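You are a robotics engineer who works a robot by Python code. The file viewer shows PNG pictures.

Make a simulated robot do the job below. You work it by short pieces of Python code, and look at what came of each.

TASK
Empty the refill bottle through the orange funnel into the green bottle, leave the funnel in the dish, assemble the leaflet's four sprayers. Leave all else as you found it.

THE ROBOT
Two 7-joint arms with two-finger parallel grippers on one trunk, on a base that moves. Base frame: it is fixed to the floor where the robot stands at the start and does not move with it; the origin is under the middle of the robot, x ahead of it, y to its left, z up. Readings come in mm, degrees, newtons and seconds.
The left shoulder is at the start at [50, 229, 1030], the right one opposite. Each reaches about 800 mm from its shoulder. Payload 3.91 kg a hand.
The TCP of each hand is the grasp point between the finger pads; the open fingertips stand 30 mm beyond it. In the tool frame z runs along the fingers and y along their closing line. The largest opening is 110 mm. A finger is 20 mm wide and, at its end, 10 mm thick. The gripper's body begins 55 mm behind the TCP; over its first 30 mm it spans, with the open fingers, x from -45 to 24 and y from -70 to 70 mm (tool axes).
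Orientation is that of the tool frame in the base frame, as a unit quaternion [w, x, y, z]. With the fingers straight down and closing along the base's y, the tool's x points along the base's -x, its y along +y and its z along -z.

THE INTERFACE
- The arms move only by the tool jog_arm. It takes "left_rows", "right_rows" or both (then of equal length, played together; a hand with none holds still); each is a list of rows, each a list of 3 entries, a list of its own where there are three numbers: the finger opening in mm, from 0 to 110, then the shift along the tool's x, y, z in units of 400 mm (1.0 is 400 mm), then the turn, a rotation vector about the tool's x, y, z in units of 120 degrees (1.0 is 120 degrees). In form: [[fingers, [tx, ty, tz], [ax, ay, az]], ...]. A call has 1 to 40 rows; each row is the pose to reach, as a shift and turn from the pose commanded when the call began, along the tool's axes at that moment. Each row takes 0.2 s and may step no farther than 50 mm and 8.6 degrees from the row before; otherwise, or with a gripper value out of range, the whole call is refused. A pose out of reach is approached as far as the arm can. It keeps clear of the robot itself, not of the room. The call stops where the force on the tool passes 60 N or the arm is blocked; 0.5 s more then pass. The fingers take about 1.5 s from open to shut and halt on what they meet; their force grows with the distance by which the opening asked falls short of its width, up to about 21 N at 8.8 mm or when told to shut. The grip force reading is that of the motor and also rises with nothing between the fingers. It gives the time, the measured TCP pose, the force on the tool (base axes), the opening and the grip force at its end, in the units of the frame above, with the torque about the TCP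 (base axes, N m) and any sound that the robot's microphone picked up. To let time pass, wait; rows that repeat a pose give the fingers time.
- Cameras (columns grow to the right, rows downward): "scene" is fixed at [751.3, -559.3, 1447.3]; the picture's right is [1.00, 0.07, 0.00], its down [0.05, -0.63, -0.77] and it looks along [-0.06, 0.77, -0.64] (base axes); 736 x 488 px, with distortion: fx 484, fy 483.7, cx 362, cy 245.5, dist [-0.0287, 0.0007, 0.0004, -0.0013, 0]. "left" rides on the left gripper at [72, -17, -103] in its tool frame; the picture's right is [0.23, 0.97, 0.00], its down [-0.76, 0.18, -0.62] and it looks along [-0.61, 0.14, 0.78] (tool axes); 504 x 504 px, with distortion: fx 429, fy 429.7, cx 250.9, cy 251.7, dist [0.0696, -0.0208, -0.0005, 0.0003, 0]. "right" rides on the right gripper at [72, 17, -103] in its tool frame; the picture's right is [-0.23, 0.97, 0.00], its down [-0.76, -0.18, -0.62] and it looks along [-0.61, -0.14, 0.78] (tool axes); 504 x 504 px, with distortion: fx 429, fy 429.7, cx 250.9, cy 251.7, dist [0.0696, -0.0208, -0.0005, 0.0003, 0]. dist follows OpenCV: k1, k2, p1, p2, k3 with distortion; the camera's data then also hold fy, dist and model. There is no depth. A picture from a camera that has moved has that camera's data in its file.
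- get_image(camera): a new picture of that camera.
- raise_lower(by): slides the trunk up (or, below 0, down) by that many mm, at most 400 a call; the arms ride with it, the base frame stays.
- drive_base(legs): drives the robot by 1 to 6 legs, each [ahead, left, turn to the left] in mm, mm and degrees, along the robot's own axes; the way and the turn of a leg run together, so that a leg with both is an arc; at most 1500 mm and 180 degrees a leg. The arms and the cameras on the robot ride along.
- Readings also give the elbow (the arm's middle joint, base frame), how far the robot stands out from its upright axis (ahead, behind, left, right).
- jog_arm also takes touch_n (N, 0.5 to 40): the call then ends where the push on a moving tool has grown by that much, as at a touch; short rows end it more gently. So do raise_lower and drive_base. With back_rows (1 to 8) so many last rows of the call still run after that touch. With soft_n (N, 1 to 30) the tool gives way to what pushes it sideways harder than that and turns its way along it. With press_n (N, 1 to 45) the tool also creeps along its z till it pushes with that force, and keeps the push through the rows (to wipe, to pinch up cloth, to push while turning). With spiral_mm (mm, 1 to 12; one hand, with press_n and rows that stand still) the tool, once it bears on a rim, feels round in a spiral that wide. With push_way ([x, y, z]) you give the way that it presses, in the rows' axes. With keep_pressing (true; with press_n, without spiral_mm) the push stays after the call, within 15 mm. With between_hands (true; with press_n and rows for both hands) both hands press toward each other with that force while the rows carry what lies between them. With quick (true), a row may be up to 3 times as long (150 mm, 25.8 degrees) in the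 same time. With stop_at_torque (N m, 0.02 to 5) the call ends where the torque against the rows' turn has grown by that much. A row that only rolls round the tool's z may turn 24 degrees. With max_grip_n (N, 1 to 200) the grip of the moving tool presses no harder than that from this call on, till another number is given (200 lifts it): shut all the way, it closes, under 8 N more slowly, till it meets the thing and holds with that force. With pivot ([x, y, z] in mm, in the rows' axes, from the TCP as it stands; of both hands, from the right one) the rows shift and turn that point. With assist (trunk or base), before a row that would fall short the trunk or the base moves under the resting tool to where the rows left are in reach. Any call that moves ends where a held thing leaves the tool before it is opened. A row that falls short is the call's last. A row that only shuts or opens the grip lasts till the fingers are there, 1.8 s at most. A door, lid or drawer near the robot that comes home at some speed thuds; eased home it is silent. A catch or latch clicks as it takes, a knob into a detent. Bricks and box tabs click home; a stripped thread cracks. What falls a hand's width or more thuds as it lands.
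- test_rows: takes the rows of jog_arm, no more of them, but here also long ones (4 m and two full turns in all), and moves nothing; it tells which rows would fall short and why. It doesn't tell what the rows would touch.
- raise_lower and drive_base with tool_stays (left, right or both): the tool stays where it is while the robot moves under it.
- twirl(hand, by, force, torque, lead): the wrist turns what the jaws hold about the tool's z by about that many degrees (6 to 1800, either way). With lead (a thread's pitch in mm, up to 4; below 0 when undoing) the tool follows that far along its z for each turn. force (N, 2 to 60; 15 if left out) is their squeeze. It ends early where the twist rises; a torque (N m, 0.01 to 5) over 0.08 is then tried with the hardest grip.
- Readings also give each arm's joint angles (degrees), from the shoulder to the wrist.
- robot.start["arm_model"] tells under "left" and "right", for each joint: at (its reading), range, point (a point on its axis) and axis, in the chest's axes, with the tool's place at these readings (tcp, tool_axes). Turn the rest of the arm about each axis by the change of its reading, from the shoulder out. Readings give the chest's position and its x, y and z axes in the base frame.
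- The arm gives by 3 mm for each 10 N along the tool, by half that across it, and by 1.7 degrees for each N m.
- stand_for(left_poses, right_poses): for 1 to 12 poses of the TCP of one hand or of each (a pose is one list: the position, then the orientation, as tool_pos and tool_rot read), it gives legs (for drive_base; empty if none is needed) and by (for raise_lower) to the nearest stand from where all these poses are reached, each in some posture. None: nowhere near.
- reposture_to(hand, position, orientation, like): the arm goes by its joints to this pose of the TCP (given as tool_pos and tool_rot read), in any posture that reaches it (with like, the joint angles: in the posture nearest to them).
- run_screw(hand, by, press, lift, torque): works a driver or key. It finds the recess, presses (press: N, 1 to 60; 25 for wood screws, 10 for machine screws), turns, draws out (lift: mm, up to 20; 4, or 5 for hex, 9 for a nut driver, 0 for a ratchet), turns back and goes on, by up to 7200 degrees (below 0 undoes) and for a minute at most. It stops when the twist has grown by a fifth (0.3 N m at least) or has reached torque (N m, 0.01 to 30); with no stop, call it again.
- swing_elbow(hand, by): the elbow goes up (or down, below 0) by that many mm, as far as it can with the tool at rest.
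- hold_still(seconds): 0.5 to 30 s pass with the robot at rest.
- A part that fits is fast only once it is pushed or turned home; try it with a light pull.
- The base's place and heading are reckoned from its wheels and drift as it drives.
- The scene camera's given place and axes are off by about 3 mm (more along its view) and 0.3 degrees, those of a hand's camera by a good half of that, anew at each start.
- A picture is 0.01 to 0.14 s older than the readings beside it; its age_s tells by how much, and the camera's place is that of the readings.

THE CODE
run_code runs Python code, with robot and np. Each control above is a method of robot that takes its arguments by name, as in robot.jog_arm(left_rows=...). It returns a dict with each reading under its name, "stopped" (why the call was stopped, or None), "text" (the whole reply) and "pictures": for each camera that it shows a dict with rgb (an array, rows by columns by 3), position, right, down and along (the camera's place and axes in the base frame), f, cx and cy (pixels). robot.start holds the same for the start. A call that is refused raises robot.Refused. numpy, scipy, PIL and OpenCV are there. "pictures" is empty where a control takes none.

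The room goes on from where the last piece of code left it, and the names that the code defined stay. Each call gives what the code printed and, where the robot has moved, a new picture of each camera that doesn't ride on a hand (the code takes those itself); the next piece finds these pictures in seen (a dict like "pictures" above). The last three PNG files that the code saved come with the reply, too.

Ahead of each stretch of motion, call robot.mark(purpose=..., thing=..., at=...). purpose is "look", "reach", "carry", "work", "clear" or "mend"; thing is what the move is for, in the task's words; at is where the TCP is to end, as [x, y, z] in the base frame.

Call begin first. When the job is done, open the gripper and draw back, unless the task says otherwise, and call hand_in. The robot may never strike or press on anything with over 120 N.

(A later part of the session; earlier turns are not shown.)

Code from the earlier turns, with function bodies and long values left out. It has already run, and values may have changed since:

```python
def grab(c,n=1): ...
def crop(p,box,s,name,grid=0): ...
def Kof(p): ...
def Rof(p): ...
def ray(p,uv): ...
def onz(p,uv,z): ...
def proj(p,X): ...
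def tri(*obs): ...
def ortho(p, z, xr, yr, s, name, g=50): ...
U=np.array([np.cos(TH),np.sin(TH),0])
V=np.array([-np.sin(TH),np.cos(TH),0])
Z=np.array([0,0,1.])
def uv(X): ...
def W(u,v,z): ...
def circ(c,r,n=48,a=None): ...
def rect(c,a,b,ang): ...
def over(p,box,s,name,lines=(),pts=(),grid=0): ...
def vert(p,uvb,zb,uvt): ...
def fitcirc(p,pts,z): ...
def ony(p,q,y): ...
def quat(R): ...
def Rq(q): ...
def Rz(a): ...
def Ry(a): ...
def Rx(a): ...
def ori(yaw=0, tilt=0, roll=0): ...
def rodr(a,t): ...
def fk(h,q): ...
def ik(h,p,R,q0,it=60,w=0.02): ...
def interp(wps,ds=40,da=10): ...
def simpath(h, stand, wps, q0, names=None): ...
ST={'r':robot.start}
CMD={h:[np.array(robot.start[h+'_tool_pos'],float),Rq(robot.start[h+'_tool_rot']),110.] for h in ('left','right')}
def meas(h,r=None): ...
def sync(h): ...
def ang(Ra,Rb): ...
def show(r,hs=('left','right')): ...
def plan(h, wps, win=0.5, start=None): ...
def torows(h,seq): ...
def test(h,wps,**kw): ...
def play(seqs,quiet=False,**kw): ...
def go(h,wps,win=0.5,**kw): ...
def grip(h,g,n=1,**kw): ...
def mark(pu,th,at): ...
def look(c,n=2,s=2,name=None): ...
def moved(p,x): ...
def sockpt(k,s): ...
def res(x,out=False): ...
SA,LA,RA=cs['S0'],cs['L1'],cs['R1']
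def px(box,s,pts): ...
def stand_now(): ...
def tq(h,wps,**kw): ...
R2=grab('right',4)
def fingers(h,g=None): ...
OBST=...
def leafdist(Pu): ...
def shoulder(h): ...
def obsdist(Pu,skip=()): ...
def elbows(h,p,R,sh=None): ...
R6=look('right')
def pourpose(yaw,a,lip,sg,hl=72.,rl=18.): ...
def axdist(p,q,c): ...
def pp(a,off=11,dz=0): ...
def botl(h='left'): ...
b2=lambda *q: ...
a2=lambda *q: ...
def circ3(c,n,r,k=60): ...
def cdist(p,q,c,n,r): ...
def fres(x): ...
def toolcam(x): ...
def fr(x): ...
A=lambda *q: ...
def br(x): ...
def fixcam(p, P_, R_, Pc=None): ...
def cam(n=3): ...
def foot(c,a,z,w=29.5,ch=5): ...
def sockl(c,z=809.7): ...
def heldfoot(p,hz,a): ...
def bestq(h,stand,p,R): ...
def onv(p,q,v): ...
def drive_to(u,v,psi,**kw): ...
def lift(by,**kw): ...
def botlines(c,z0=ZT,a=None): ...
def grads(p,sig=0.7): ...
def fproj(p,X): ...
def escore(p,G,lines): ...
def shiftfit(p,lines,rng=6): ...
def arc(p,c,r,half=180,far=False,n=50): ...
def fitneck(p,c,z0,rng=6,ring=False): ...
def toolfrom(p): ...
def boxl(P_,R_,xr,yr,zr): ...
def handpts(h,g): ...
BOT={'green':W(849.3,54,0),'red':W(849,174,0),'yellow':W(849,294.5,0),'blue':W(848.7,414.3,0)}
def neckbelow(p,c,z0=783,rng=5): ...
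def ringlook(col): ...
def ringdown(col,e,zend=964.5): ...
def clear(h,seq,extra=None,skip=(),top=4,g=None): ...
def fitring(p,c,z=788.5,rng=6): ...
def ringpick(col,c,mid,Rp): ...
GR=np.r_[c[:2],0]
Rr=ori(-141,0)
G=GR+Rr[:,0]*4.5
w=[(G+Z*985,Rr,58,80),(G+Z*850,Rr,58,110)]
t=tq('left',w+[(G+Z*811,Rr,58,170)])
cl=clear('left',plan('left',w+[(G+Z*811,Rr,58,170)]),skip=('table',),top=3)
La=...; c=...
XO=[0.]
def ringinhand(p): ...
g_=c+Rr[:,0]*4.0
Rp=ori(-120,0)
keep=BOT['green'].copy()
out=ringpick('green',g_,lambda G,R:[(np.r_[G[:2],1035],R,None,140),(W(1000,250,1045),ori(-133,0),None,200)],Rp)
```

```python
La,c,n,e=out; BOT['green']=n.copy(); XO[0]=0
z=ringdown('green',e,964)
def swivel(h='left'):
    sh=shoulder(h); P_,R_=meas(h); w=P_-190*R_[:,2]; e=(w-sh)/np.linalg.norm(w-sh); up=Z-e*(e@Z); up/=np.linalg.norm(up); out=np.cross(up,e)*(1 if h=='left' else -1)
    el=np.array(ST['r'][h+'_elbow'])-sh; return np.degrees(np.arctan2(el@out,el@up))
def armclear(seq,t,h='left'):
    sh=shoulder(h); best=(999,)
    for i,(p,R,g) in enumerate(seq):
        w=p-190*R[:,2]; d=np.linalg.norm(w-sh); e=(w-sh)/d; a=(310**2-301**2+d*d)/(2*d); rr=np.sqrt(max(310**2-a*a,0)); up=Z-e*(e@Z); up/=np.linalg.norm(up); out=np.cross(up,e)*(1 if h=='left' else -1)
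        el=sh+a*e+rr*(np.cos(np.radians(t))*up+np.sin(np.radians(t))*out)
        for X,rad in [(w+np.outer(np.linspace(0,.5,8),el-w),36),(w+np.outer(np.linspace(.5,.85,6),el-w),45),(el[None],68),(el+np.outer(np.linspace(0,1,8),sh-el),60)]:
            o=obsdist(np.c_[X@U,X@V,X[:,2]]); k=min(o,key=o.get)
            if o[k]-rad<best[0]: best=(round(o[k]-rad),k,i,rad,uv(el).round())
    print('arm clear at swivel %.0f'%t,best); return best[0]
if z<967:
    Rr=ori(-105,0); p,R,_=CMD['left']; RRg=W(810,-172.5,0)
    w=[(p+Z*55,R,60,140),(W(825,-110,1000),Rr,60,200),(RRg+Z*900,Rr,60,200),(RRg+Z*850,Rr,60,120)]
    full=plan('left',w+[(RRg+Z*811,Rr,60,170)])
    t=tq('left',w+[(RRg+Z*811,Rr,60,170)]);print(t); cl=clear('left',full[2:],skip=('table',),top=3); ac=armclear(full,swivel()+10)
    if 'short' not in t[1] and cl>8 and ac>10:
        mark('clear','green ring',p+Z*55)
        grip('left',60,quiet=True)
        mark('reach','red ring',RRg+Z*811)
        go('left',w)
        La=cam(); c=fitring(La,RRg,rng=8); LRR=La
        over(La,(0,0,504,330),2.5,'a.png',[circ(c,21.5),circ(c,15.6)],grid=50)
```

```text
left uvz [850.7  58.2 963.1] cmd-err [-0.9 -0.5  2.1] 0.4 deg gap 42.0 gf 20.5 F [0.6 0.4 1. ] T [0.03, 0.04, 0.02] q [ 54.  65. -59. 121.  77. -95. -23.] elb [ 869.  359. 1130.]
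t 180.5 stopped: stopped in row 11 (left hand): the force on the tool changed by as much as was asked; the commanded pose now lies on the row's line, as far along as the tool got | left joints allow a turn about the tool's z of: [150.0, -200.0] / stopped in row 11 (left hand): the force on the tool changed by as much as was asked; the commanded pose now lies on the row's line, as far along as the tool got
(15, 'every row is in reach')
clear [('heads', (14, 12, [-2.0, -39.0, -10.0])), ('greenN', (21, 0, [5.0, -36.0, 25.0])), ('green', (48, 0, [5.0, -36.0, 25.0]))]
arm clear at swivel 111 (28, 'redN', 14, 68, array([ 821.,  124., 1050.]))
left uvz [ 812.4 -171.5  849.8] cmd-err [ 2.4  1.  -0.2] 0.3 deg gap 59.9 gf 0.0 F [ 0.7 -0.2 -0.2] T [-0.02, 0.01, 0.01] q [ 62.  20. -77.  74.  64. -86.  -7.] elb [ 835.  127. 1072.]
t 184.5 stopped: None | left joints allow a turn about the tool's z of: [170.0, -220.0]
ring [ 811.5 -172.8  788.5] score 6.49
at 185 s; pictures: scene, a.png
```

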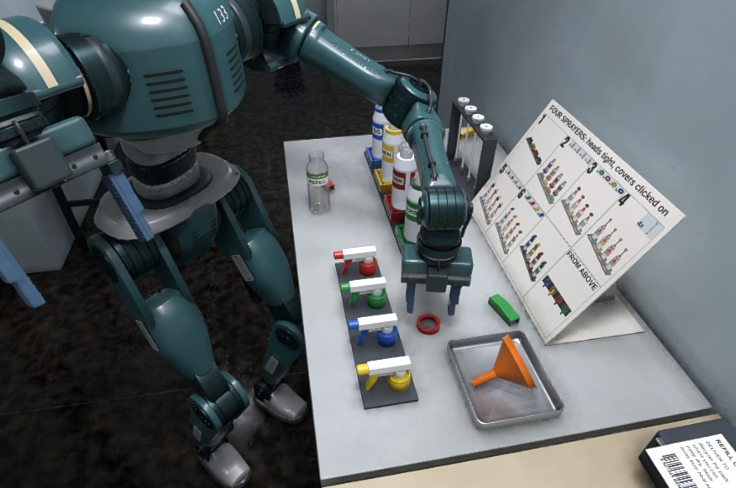

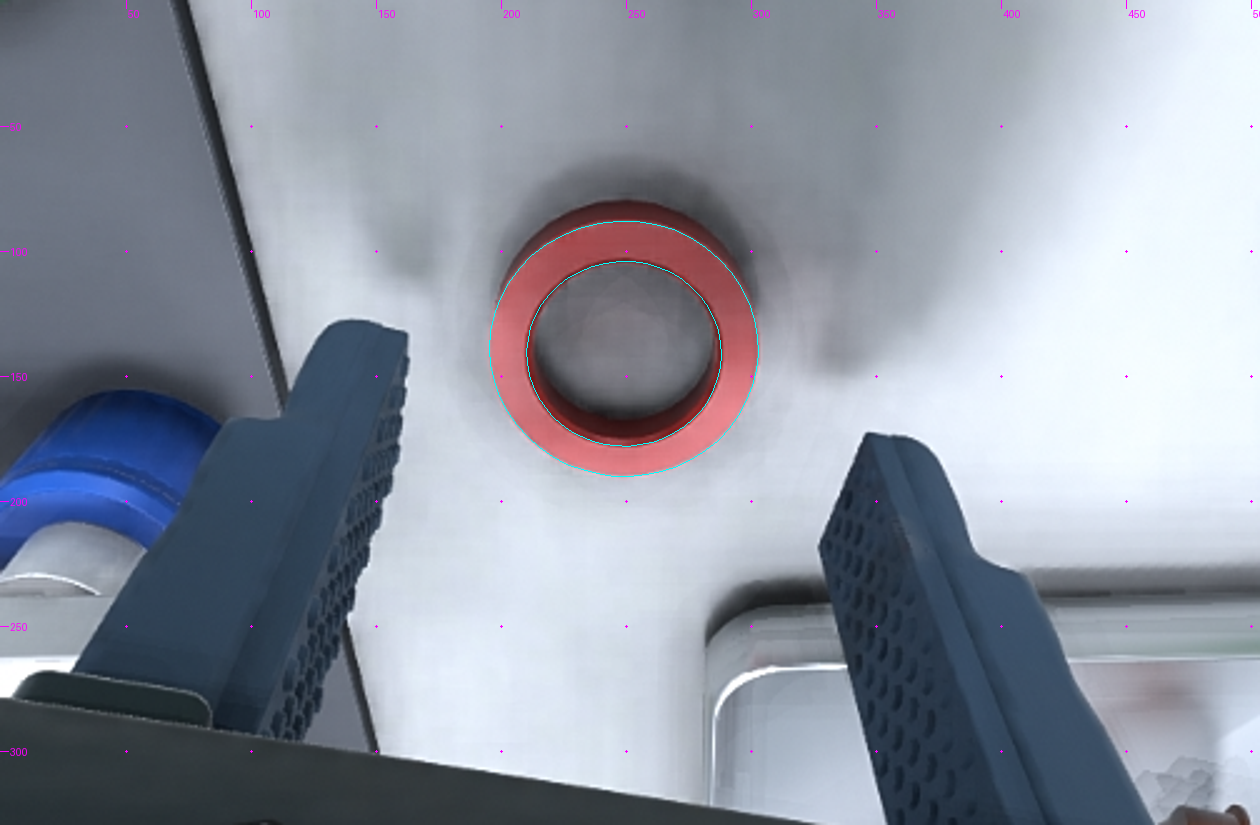

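```python
BOT['red']=W(849.5,175.2,0)
out=ringpick('red',c,lambda G,R:[(G+Z*70,R,None,140),(W(825,-90,1000),R,None,200),(W(840,20,1030),R,None,200)],ori(-95,0))
```

```text
(19, 'every row is in reach')
clear [('heads', (24, 1, [-2.0, -30.0, -10.0])), ('greenN', (29, 10, [16.0, 0.0, 27.0])), ('red', (46, 16, [16.0, 0.0, 27.0]))]
left uvz [ 812.6 -172.6  810.3] cmd-err [ 1.1  0.2 -1.2] 0.3 deg gap 40.7 gf 21.1 F [ 0.3 -0.7  0.7] T [-0.03, -0.03, -0.04] q [ 59.  18. -78.  69.  62. -81.  -9.] elb [ 822.  121. 1056.]
t 186.9 stopped: None | left joints allow a turn about the tool's z of: [160.0, -220.0]
left uvz [ 849.4  175.1 1008.8] cmd-err [-0.1 -0.1  0.8] 0.3 deg gap 40.7 gf 21.1 F [-0.5 -0.4  0.5] T [0.03, -0.01, 0.02] q [ 61.  94. -64. 134.  89. -87.  -9.] elb [ 809.  472. 1216.]
t 190.7 stopped: None | left joints allow a turn about the tool's z of: [160.0, -180.0]
ring in hand [-1.2  0.  22.5] score 7.29
neck [848.7 175.2   0. ] score 8.34
offset [-1.   0.9  0. ]
at 191 s; pictures: scene, a.png
```

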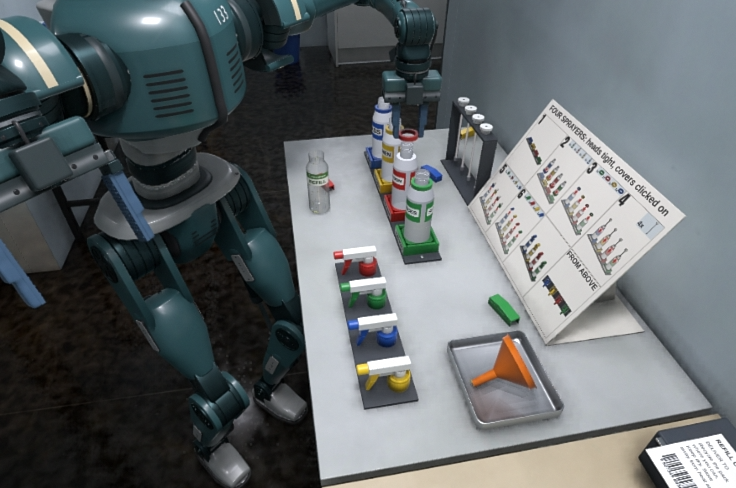

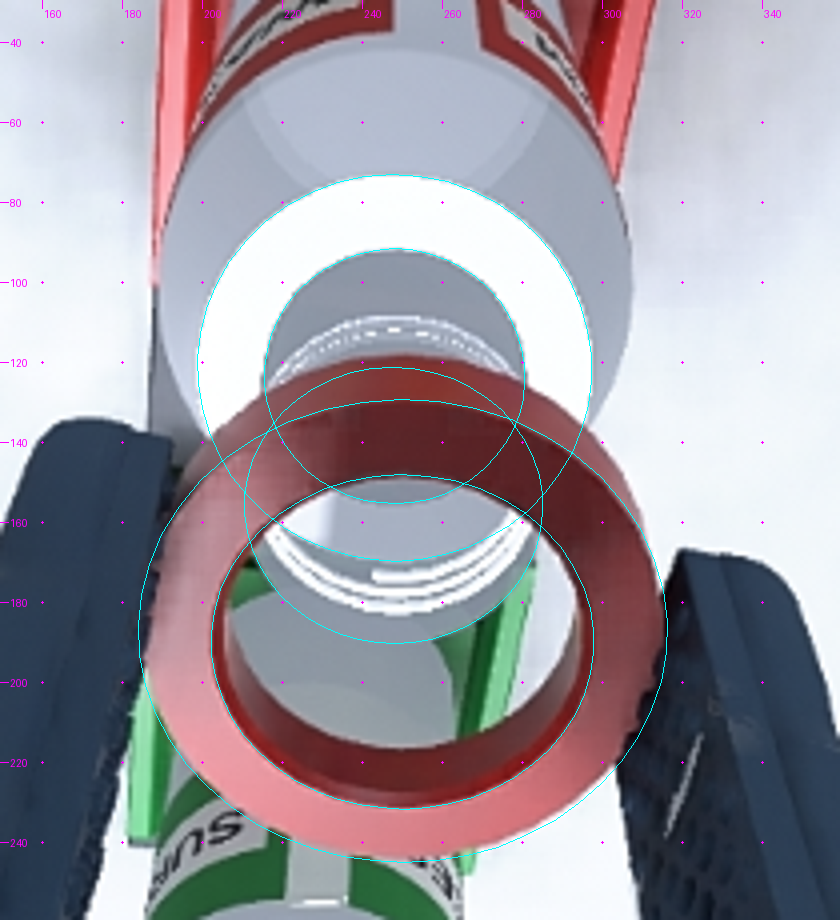

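```python
La,c,n,e=out; BOT['red']=n.copy()
z=ringdown('red',e,963.5)
TUB=[W(1039.3,211.5+49.8*i,0) for i in range(4)]
if z<967:
    RT=ori(-90,0); p,R,_=CMD['left']
    w=[(p+Z*60,R,60,140),(TUB[0]+Z*1030,RT,46,200),(TUB[0]+Z*1020,RT,46,100)]
    t=tq('left',w);print(t); cl=clear('left',plan('left',w)[2:],skip=('table',),top=3)
    if 'short' not in t[1] and cl>8:
        mark('clear','red ring',p+Z*55)
        grip('left',60,quiet=True)
        mark('reach','dip tube',TUB[0]+Z*994)
        go('left',w)
        La=cam(); c=TUB[0]+Z*971
        over(La,(150,0,350,260),5,'a.png',[circ(c,14)],grid=10)
        Sb=grab('scene',3); crop(Sb,(350,70,520,270),6,'b.png')
```

```text
left uvz [848.2 176.  963.3] cmd-err [-0.4 -0.1  2.8] 0.3 deg gap 40.7 gf 20.9 F [-0.5  0.1  0. ] T [0.02, 0.0, 0.01] q [ 55.  93. -68. 133.  82. -79.  -8.] elb [ 813.  469. 1213.]
t 193.6 stopped: stopped in row 11 (left hand): the force on the tool changed by as much as was asked; the commanded pose now lies on the row's line, as far along as the tool got | left joints allow a turn about the tool's z of: [160.0, -180.0] / stopped in row 11 (left hand): the force on the tool changed by as much as was asked; the commanded pose now lies on the row's line, as far along as the tool got
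(10, 'every row is in reach')
clear [('rack', (19, 7, [5.0, -29.0, 25.0])), ('redN', (21, 0, [-5.0, -36.0, 25.0])), ('red', (51, 0, [-5.0, -36.0, 25.0]))]
left uvz [1039.9  211.3 1021. ] cmd-err [ 0.6 -0.2  1. ] 0.1 deg gap 46.1 gf 0.1 F [ 0.2 -0.4 -0.3] T [-0.02, -0.02, -0.02] q [ 61.  84. -57.  91.  87. -94. -38.] elb [ 840.  435. 1190.]
t 196.4 stopped: None | left joints allow a turn about the tool's z of: [130.0, -210.0]
at 196 s; pictures: scene, a.png, b.png
```

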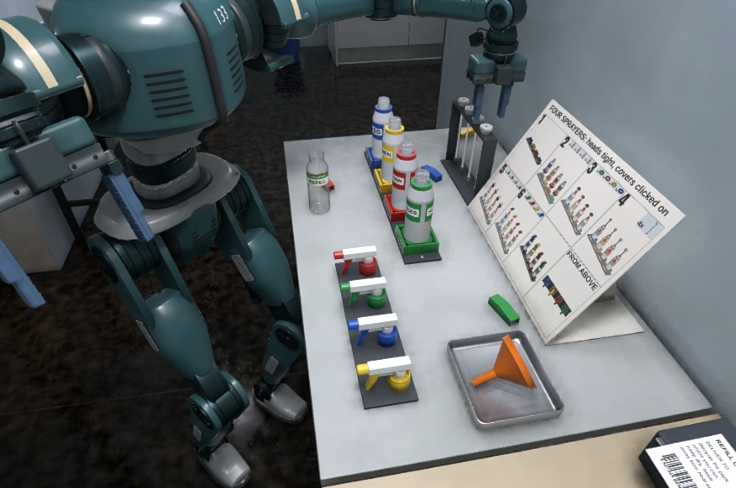

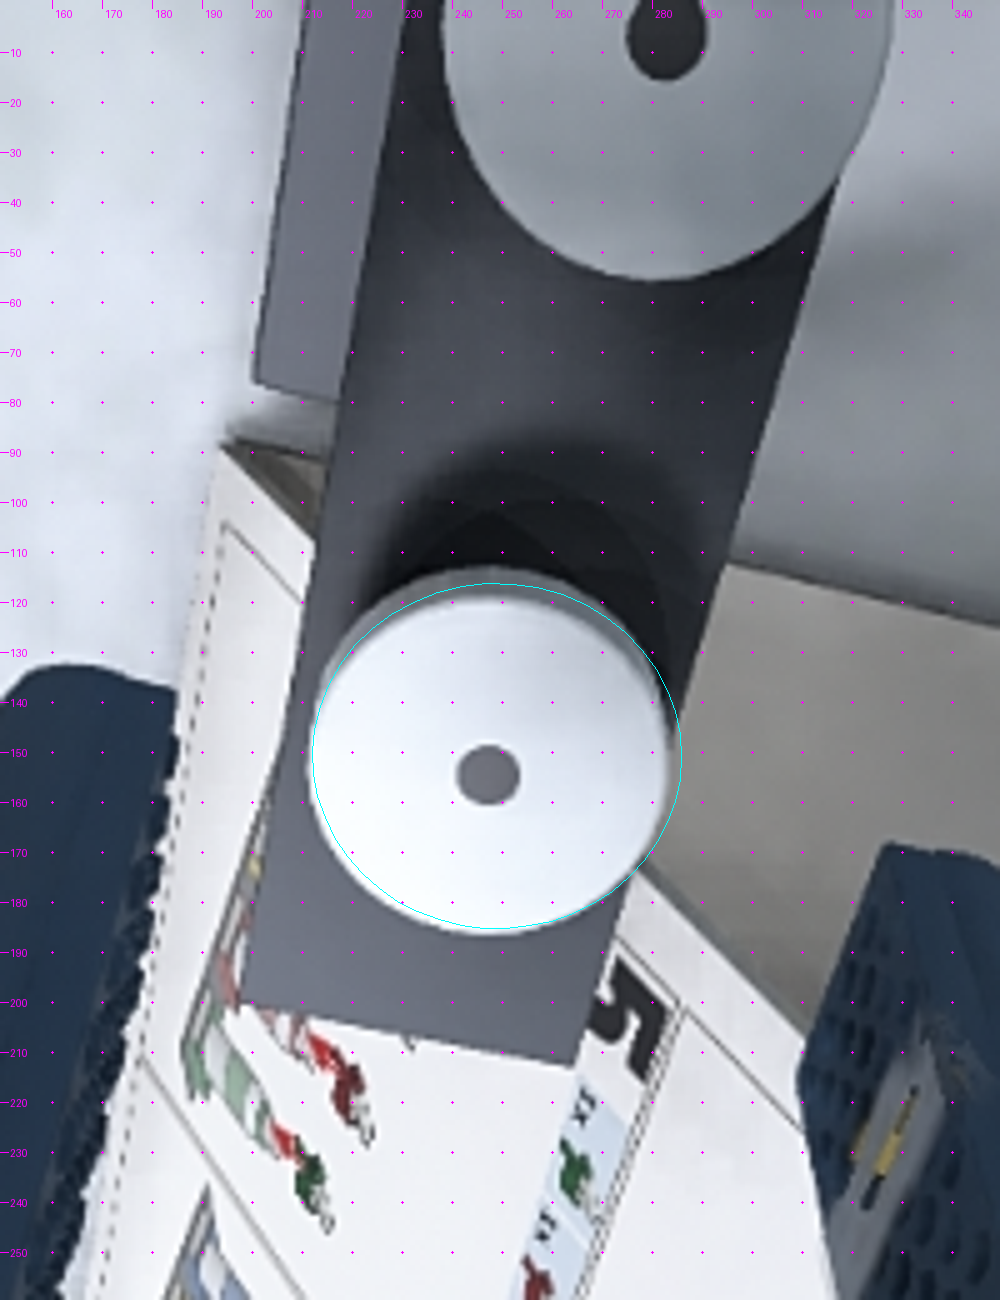

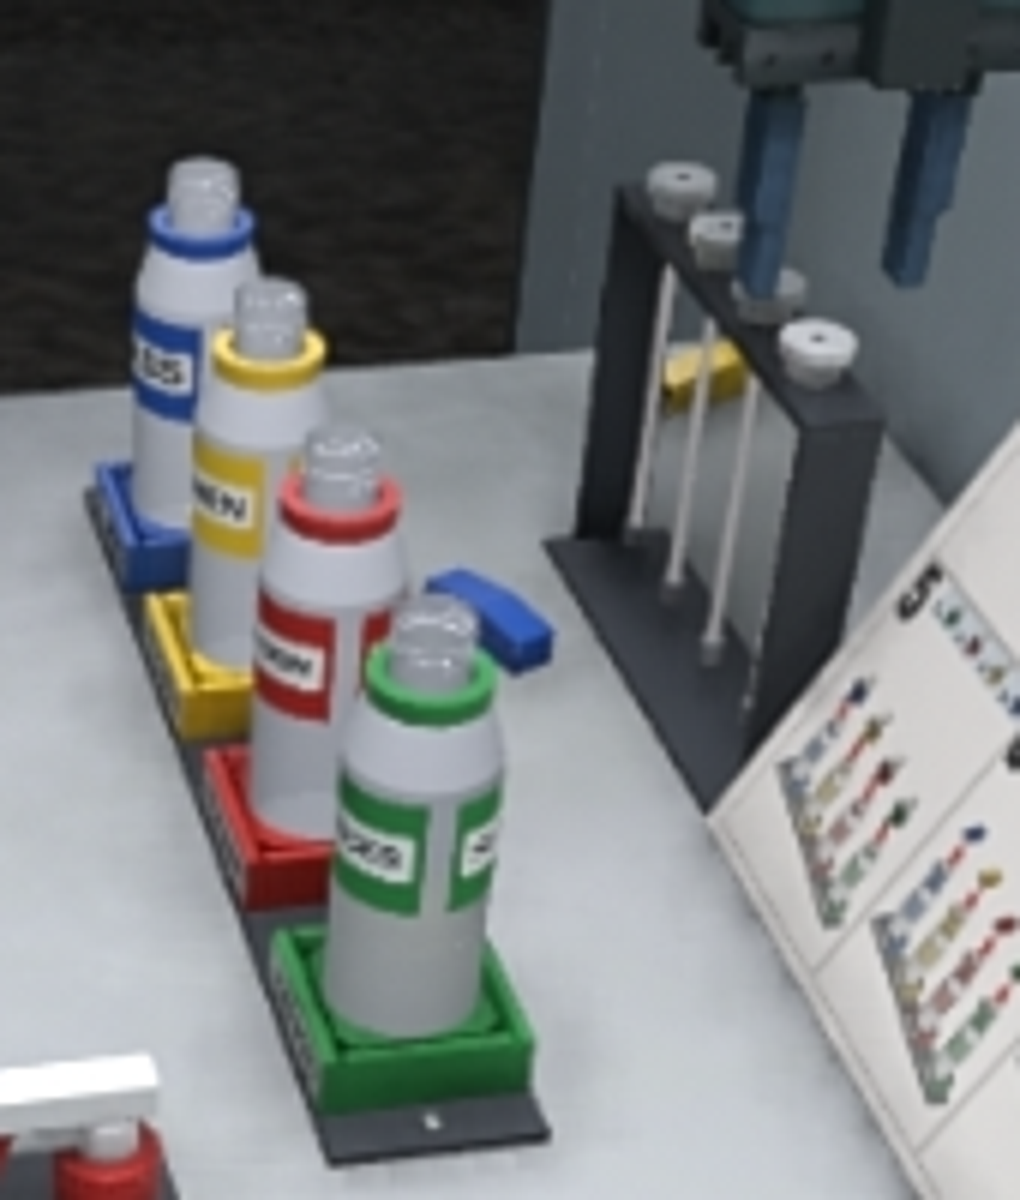

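```python
LT=La
for z in (968,970,972):
    a=onz(LT,(247.2,154.6),z); b=onz(LT,(282.6,6.3),z); print(z,uv(a),uv(b),np.linalg.norm(a-b))
    print(fitcirc(LT,px((150,0),5,[(310,770),(350,880),(485,936),(620,885),(670,775),(630,655),(490,598),(360,645)]),z)[1])
print(tri((LT,(247.2,154.6)),(SA,(485.9,125.8))),uv(tri((LT,(247.2,154.6)),(SA,(485.9,125.8)))[0]),uv(tri((LT,(247.2,154.6)),(R2,b2((284,1028))[0]))[0]))
print('rack top',[uv(onz(LT,q,953)) for q in px((150,0),5,[(240,1001),(574,1067),(402,5),(835,185)])])
crop(R6,(235,225,345,285),12,'a.png',10)
```

```text
968 [1039.1  209.2  968. ] [1039.   259.9  968. ] 50.78156411238838
14.160689248611009
970 [1038.9  210.1  970. ] [1038.8  260.2  970. ] 50.12334039861064
13.977140324342203
972 [1038.7  211.1  972. ] [1038.6  260.5  972. ] 49.46511668483284
13.793591400025486
(array([954.9, 457.4, 968.8]), [1.3, 1.3]) [1037.8  210.1  968.8] [1038.6  210.1  969.3]
rack top [array([1023.3,  175.1,  953. ]), array([1055. ,  174.9,  953. ]), array([1022.7,  255.4,  953. ]), array([1054.8,  251.5,  953. ])]
at 196 s; pictures: a.png
```

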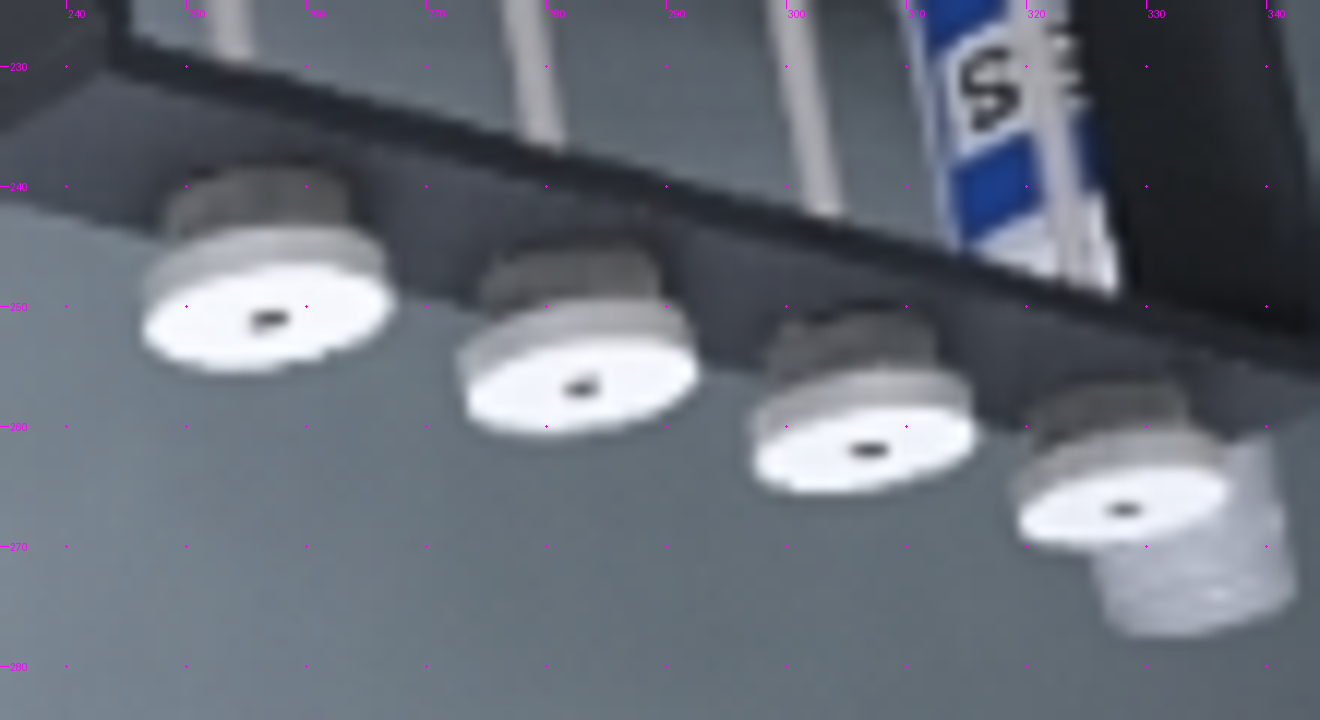

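```python
TUB=[W(1038.9,210.1+50*i,0) for i in range(4)]
for col,t in zip(['green','red','yellow','blue'],TUB):
    w=[(t+Z*994.5,RT,46,100),(t+Z*1182,RT,None,120),(BOT[col]+Z*1182,RT,None,150),(BOT[col]+Z*992,RT,None,100)]
    print(col,tq('left',w))
print(ST['r']['trunk travel left (down, up)'])
```

```text
green (30, 'every row is in reach')
red (30, 'every row is in reach')
yellow (32, 'every row is in reach')
blue (34, 'every row is in reach')
[-427.0, 76.0]
at 196 s; pictures: scene
```

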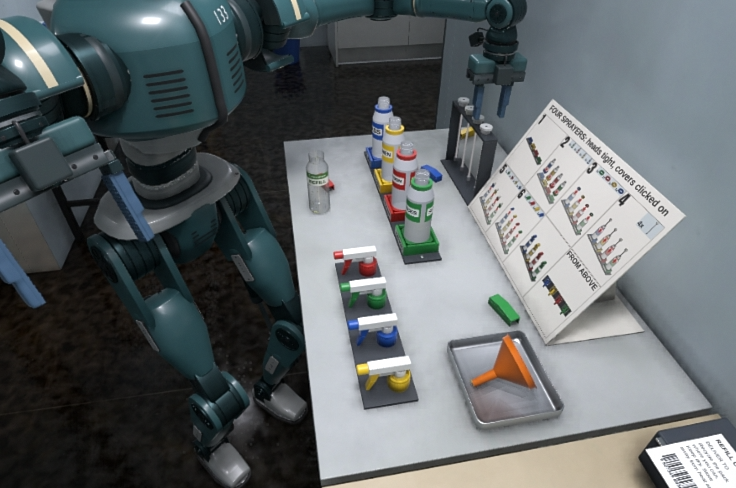

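```python
t=TUB[0]
mark('reach','dip tube',t+Z*994.5)
go('left',[(t+Z*994.5,RT,46,60)],win=0.4,quiet=True)
r=grip('left',0)
if 24<r['left_finger_gap']<30:
    mark('carry','dip tube',BOT['green']+Z*992)
    go('left',[(t+Z*1115,RT,None,110)],win=0.4)
La=cam(); P_=La['P']
over(La,(150,0,350,260),4,'a.png',[circ(P_-Z*24.7,14),np.array([P_-Z*40,P_-Z*200])],grid=10)
Sb=grab('scene',3); over(Sb,(440,0,560,190),6,'b.png',[])
```

```text
left uvz [1039.6  209.3  994.4] cmd-err [ 0.7 -0.8 -0.1] 0.3 deg gap 24.3 gf 21.1 F [-0.  -0.4  0. ] T [-0.02, -0.03, 0.01] q [ 58.  83. -59.  91.  86. -90. -38.] elb [ 839.  436. 1188.]
t 198.5 stopped: None | left joints allow a turn about the tool's z of: [130.0, -210.0]
left uvz [1040.1  210.3 1115. ] cmd-err [1.2 0.2 0. ] 0.3 deg gap 24.2 gf 20.9 F [ 0.  -0.6  0.4] T [0.03, 0.01, 0.01] q [  70.   80.  -49.   88.   86. -112.  -38.] elb [ 852.  414. 1197.]
t 200.4 stopped: None | left joints allow a turn about the tool's z of: [130.0, -210.0]
at 200 s; pictures: scene, a.png, b.png
```

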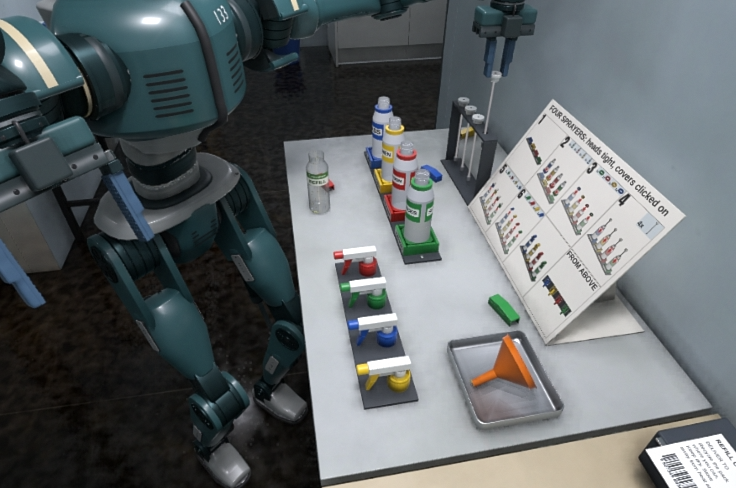

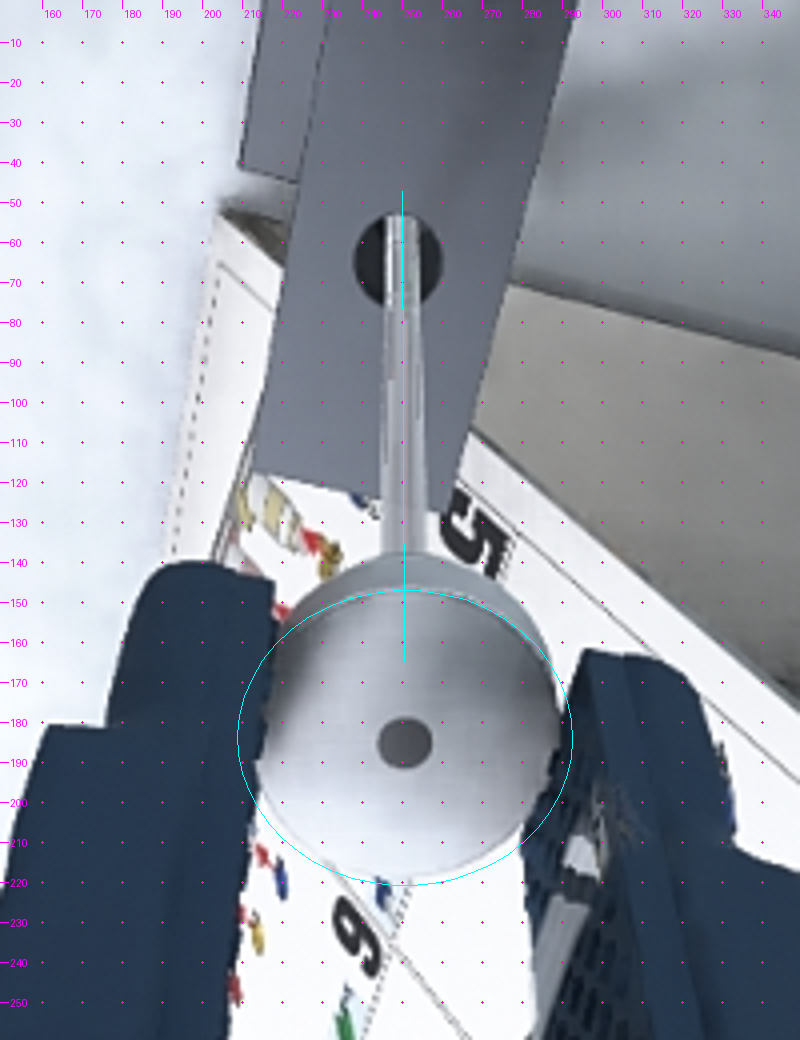

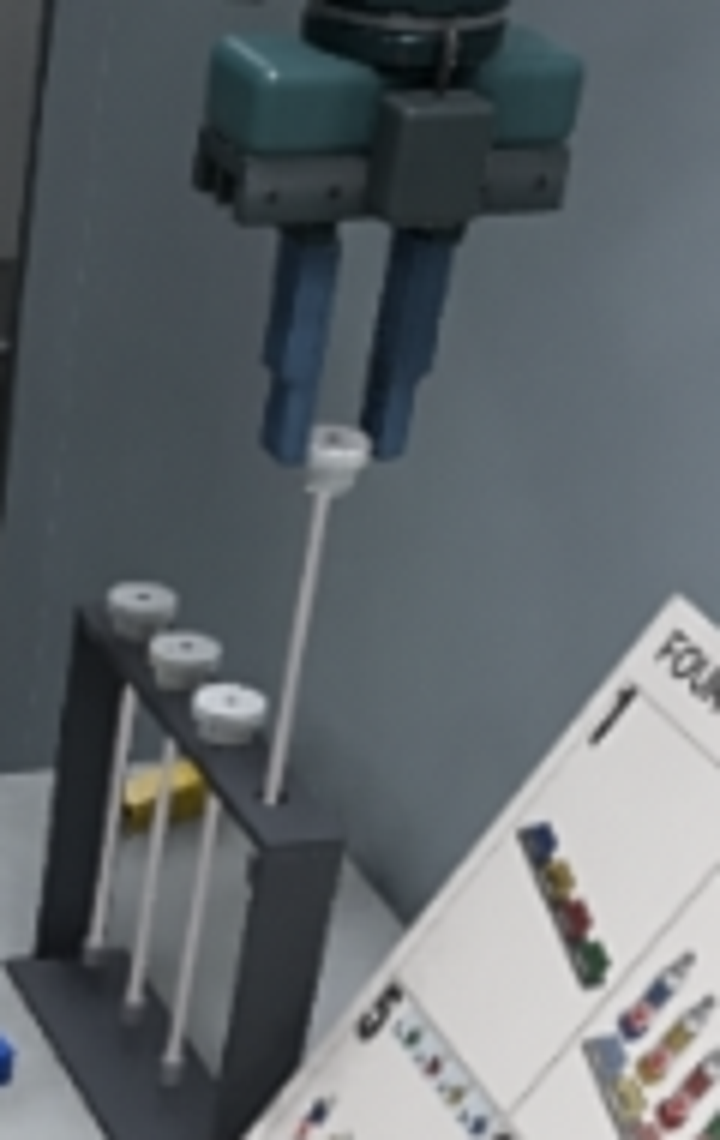

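```python
w=[(t-U*.5+Z*1165,RT,None,50),(t+Z*1190,RT,None,100),(BOT['green']+Z*1190,RT,None,160),(BOT['green']+Z*1180,RT,None,80)]
print(tq('left',w))
r=go('left',w,win=0.4)
def tubelook(col):
    p=cam(); P_=p['P']; n=BOT[col]
    over(p,(180,0,320,240),5,'a.png',[circ(P_-Z*24.7,13.5),circ(P_-Z*188,5),circ(P_-Z*200,5),circ(n+Z*962.5,13.9),circ(n+Z*941.5,21.5)],grid=10)
    Sb=grab('scene',3); q=proj(SA,n+Z*1000); b=(int(q[0]-35),int(q[1]-45),int(q[0]+35),int(q[1]+45)); over(Sb,b,10,'b.png',[])
    return p
La=tubelook('green')
```

```text
(18, 'every row is in reach')
left uvz [ 849.7   54.4 1179.3] cmd-err [ 0.5 -0.7 -0.7] 0.3 deg gap 24.2 gf 21.3 F [ 0.  -1.1  0.2] T [-0.01, 0.04, -0.02] q [ 118.   62.  -92.  113.  112. -106.    9.] elb [ 877.  340. 1281.]
t 204.2 stopped: None | left joints allow a turn about the tool's z of: [180.0, -170.0]
at 204 s; pictures: scene, a.png, b.png
```

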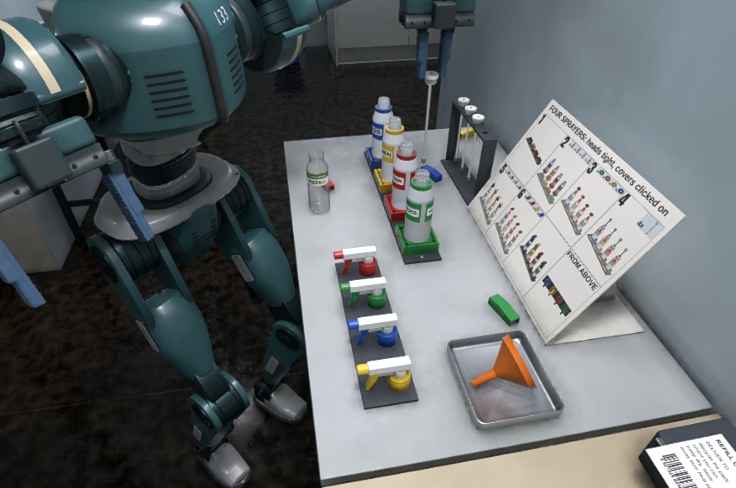

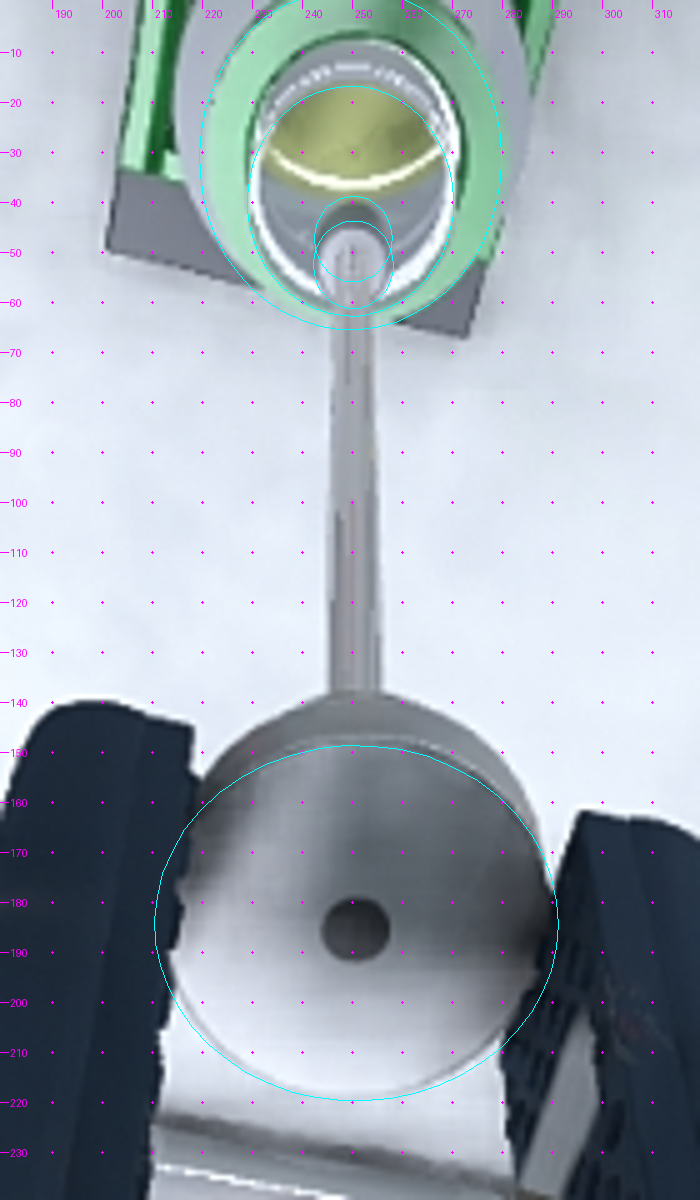

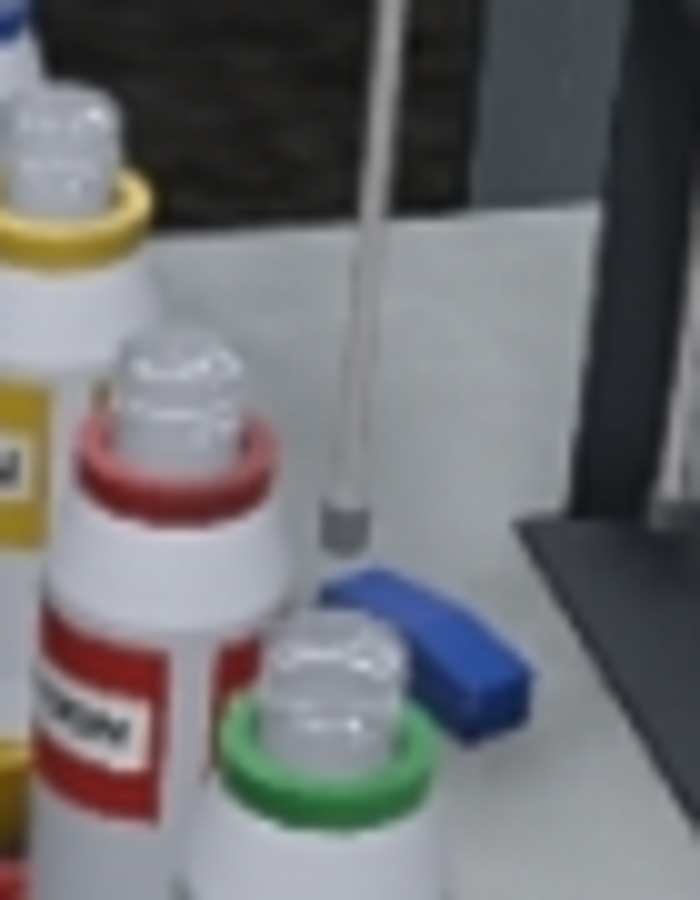

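```python
def tubedown(col):
    n=BOT[col]; R=CMD['left'][1]
    r=go('left',[(n+Z*1150,R,None,70),(n+Z*1012,R,None,130)],win=0.4,quiet=True)
    if r['stopped']: return 9999
    go('left',[(n+Z*988,R,None,22)],win=0.1,touch_n=4)
    return meas('left')[0][2]
z=tubedown('green')
La=cam(); crop(La,(170,40,330,240),5,'a.png',10)
Sb=grab('scene',3); crop(Sb,(390,130,460,210),10,'b.png')
```

```text
left uvz [849.9  55.2 992.3] cmd-err [0.7 0.1 4.3] 0.3 deg gap 24.2 gf 20.8 F [-0.8 -0.4  0.8] T [0.03, -0.01, 0.02] q [  97.   67. -104.  122.   88.  -82.   10.] elb [ 881.  351. 1221.]
t 208.5 stopped: stopped in row 6 (left hand): the force on the tool changed by as much as was asked; the commanded pose now lies on the row's line, as far along as the tool got | left joints allow a turn about the tool's z of: [180.0, -160.0] / stopped in row 6 (left hand): the force on the tool changed by as much as was asked; the commanded pose now lies on the row's line, as far along as the tool got
at 209 s; pictures: scene, a.png, b.png
```

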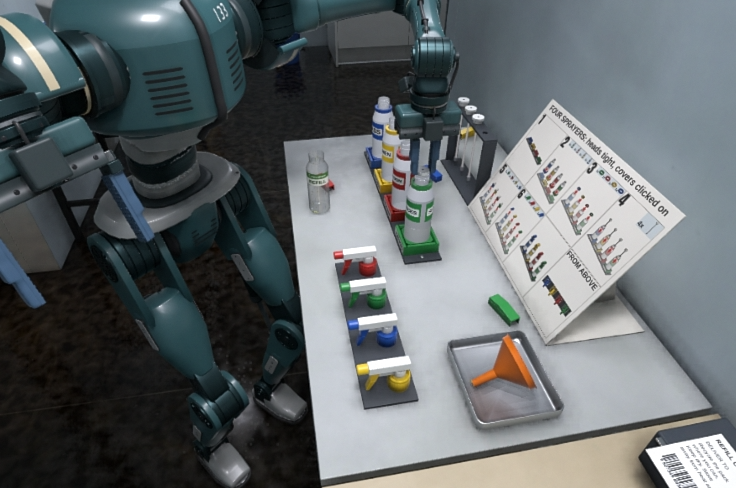

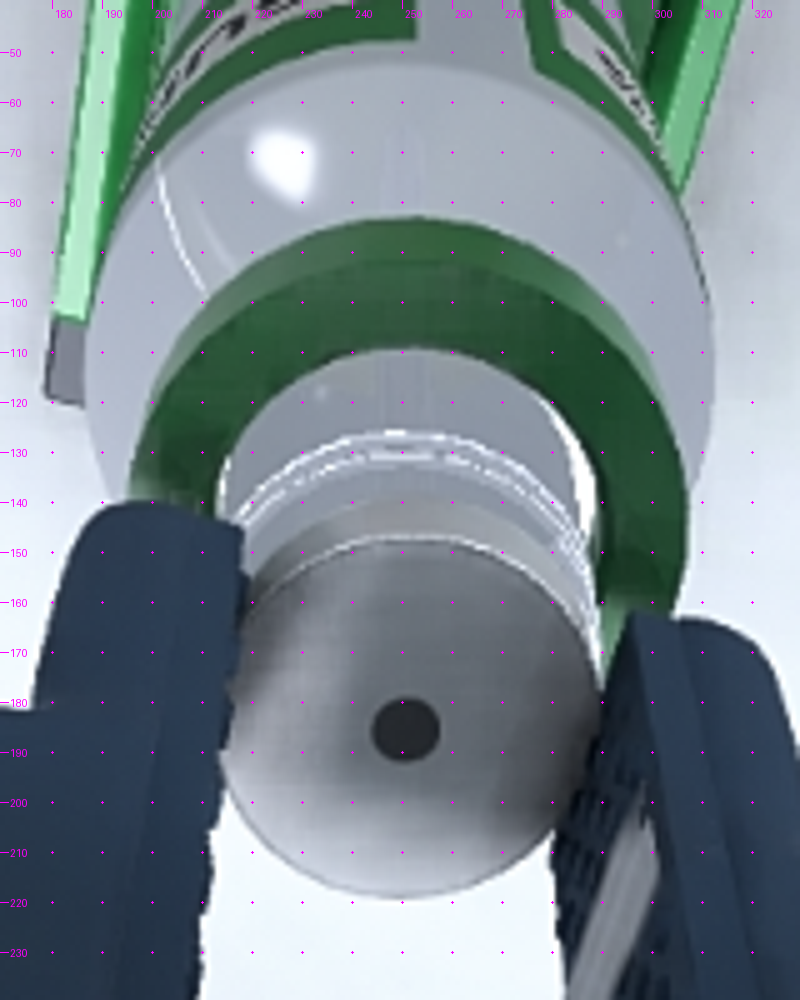

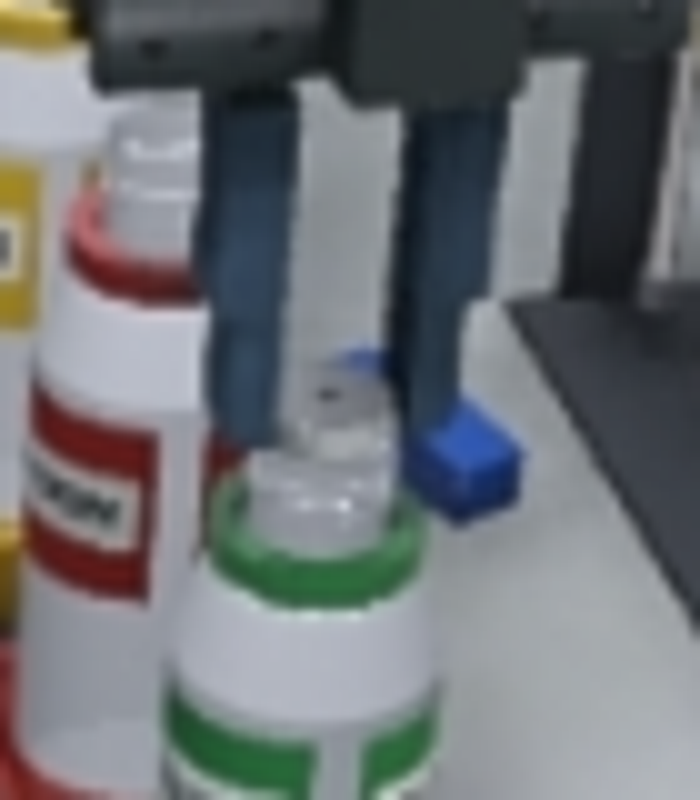

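```python
def tubepick(i,col):
    p,R,_=CMD['left']; t=TUB[i]
    mark('clear','dip tube',p+Z*35)
    grip('left',46,quiet=True)
    mark('reach','dip tube',t+Z*994.5)
    w=[(p+Z*38,RT,46,120),(t+Z*1030,RT,46,200),(t+Z*1014,RT,46,100)]
    r=go('left',w,win=0.4,quiet=True)
    if r['stopped']: return None
    q=cam(); c=t+Z*969.7; d,s=shiftfit(q,[arc(q,c,13.6,100,True),arc(q,c,2.4,180,n=30),arc(q,c-Z*5,13.6,50,n=25)],3); print('flange shift',uv(d),s)
    over(q,(170,40,330,240),3,'c.png',[circ(c+d,13.6),circ(c+d,2.4)])
    if np.linalg.norm(d)>2.5: return None
    t=t+d*.7
    go('left',[(t+Z*994.3,RT,46,60)],win=0.3,quiet=True)
    r=grip('left',0)
    if not 22<r['left_finger_gap']<29: return None
    mark('carry','dip tube',BOT[col]+Z*992)
    w=[(t+Z*1120,RT,None,120),(t+Z*1165,RT,None,60),(t+Z*1192,RT,None,100),(BOT[col]+Z*1192,RT,None,160),(BOT[col]+Z*1180,RT,None,80)]
    r=go('left',w,win=0.4)
    return None if r['stopped'] else tubelook(col)
La=tubepick(1,'red')
```

```text
flange shift [-0.4 -0.4  0. ] 8.263733552370656
left uvz [1039.9  260.4  994.8] cmd-err [1.3 0.6 0.5] 0.1 deg gap 24.7 gf 21.3 F [ 0.8 -0.   0.3] T [-0.02, -0.01, 0.0] q [ 92.  91. -97.  92.  90. -86. -44.] elb [ 818.  462. 1208.]
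t 214.1 stopped: None | left joints allow a turn about the tool's z of: [120.0, -210.0]
left uvz [ 848.2  175.7 1181.5] cmd-err [-0.5  0.5  1.5] 0.1 deg gap 24.3 gf 21.0 F [-0.2  0.   0.3] T [0.01, -0.01, 0.03] q [ 157.   84. -125.  125.  114. -112.   -1.] elb [ 827.  450. 1253.]
t 218.5 stopped: None | left joints allow a turn about the tool's z of: [170.0, -170.0]
at 219 s; pictures: scene, c.png, a.png, b.png
```

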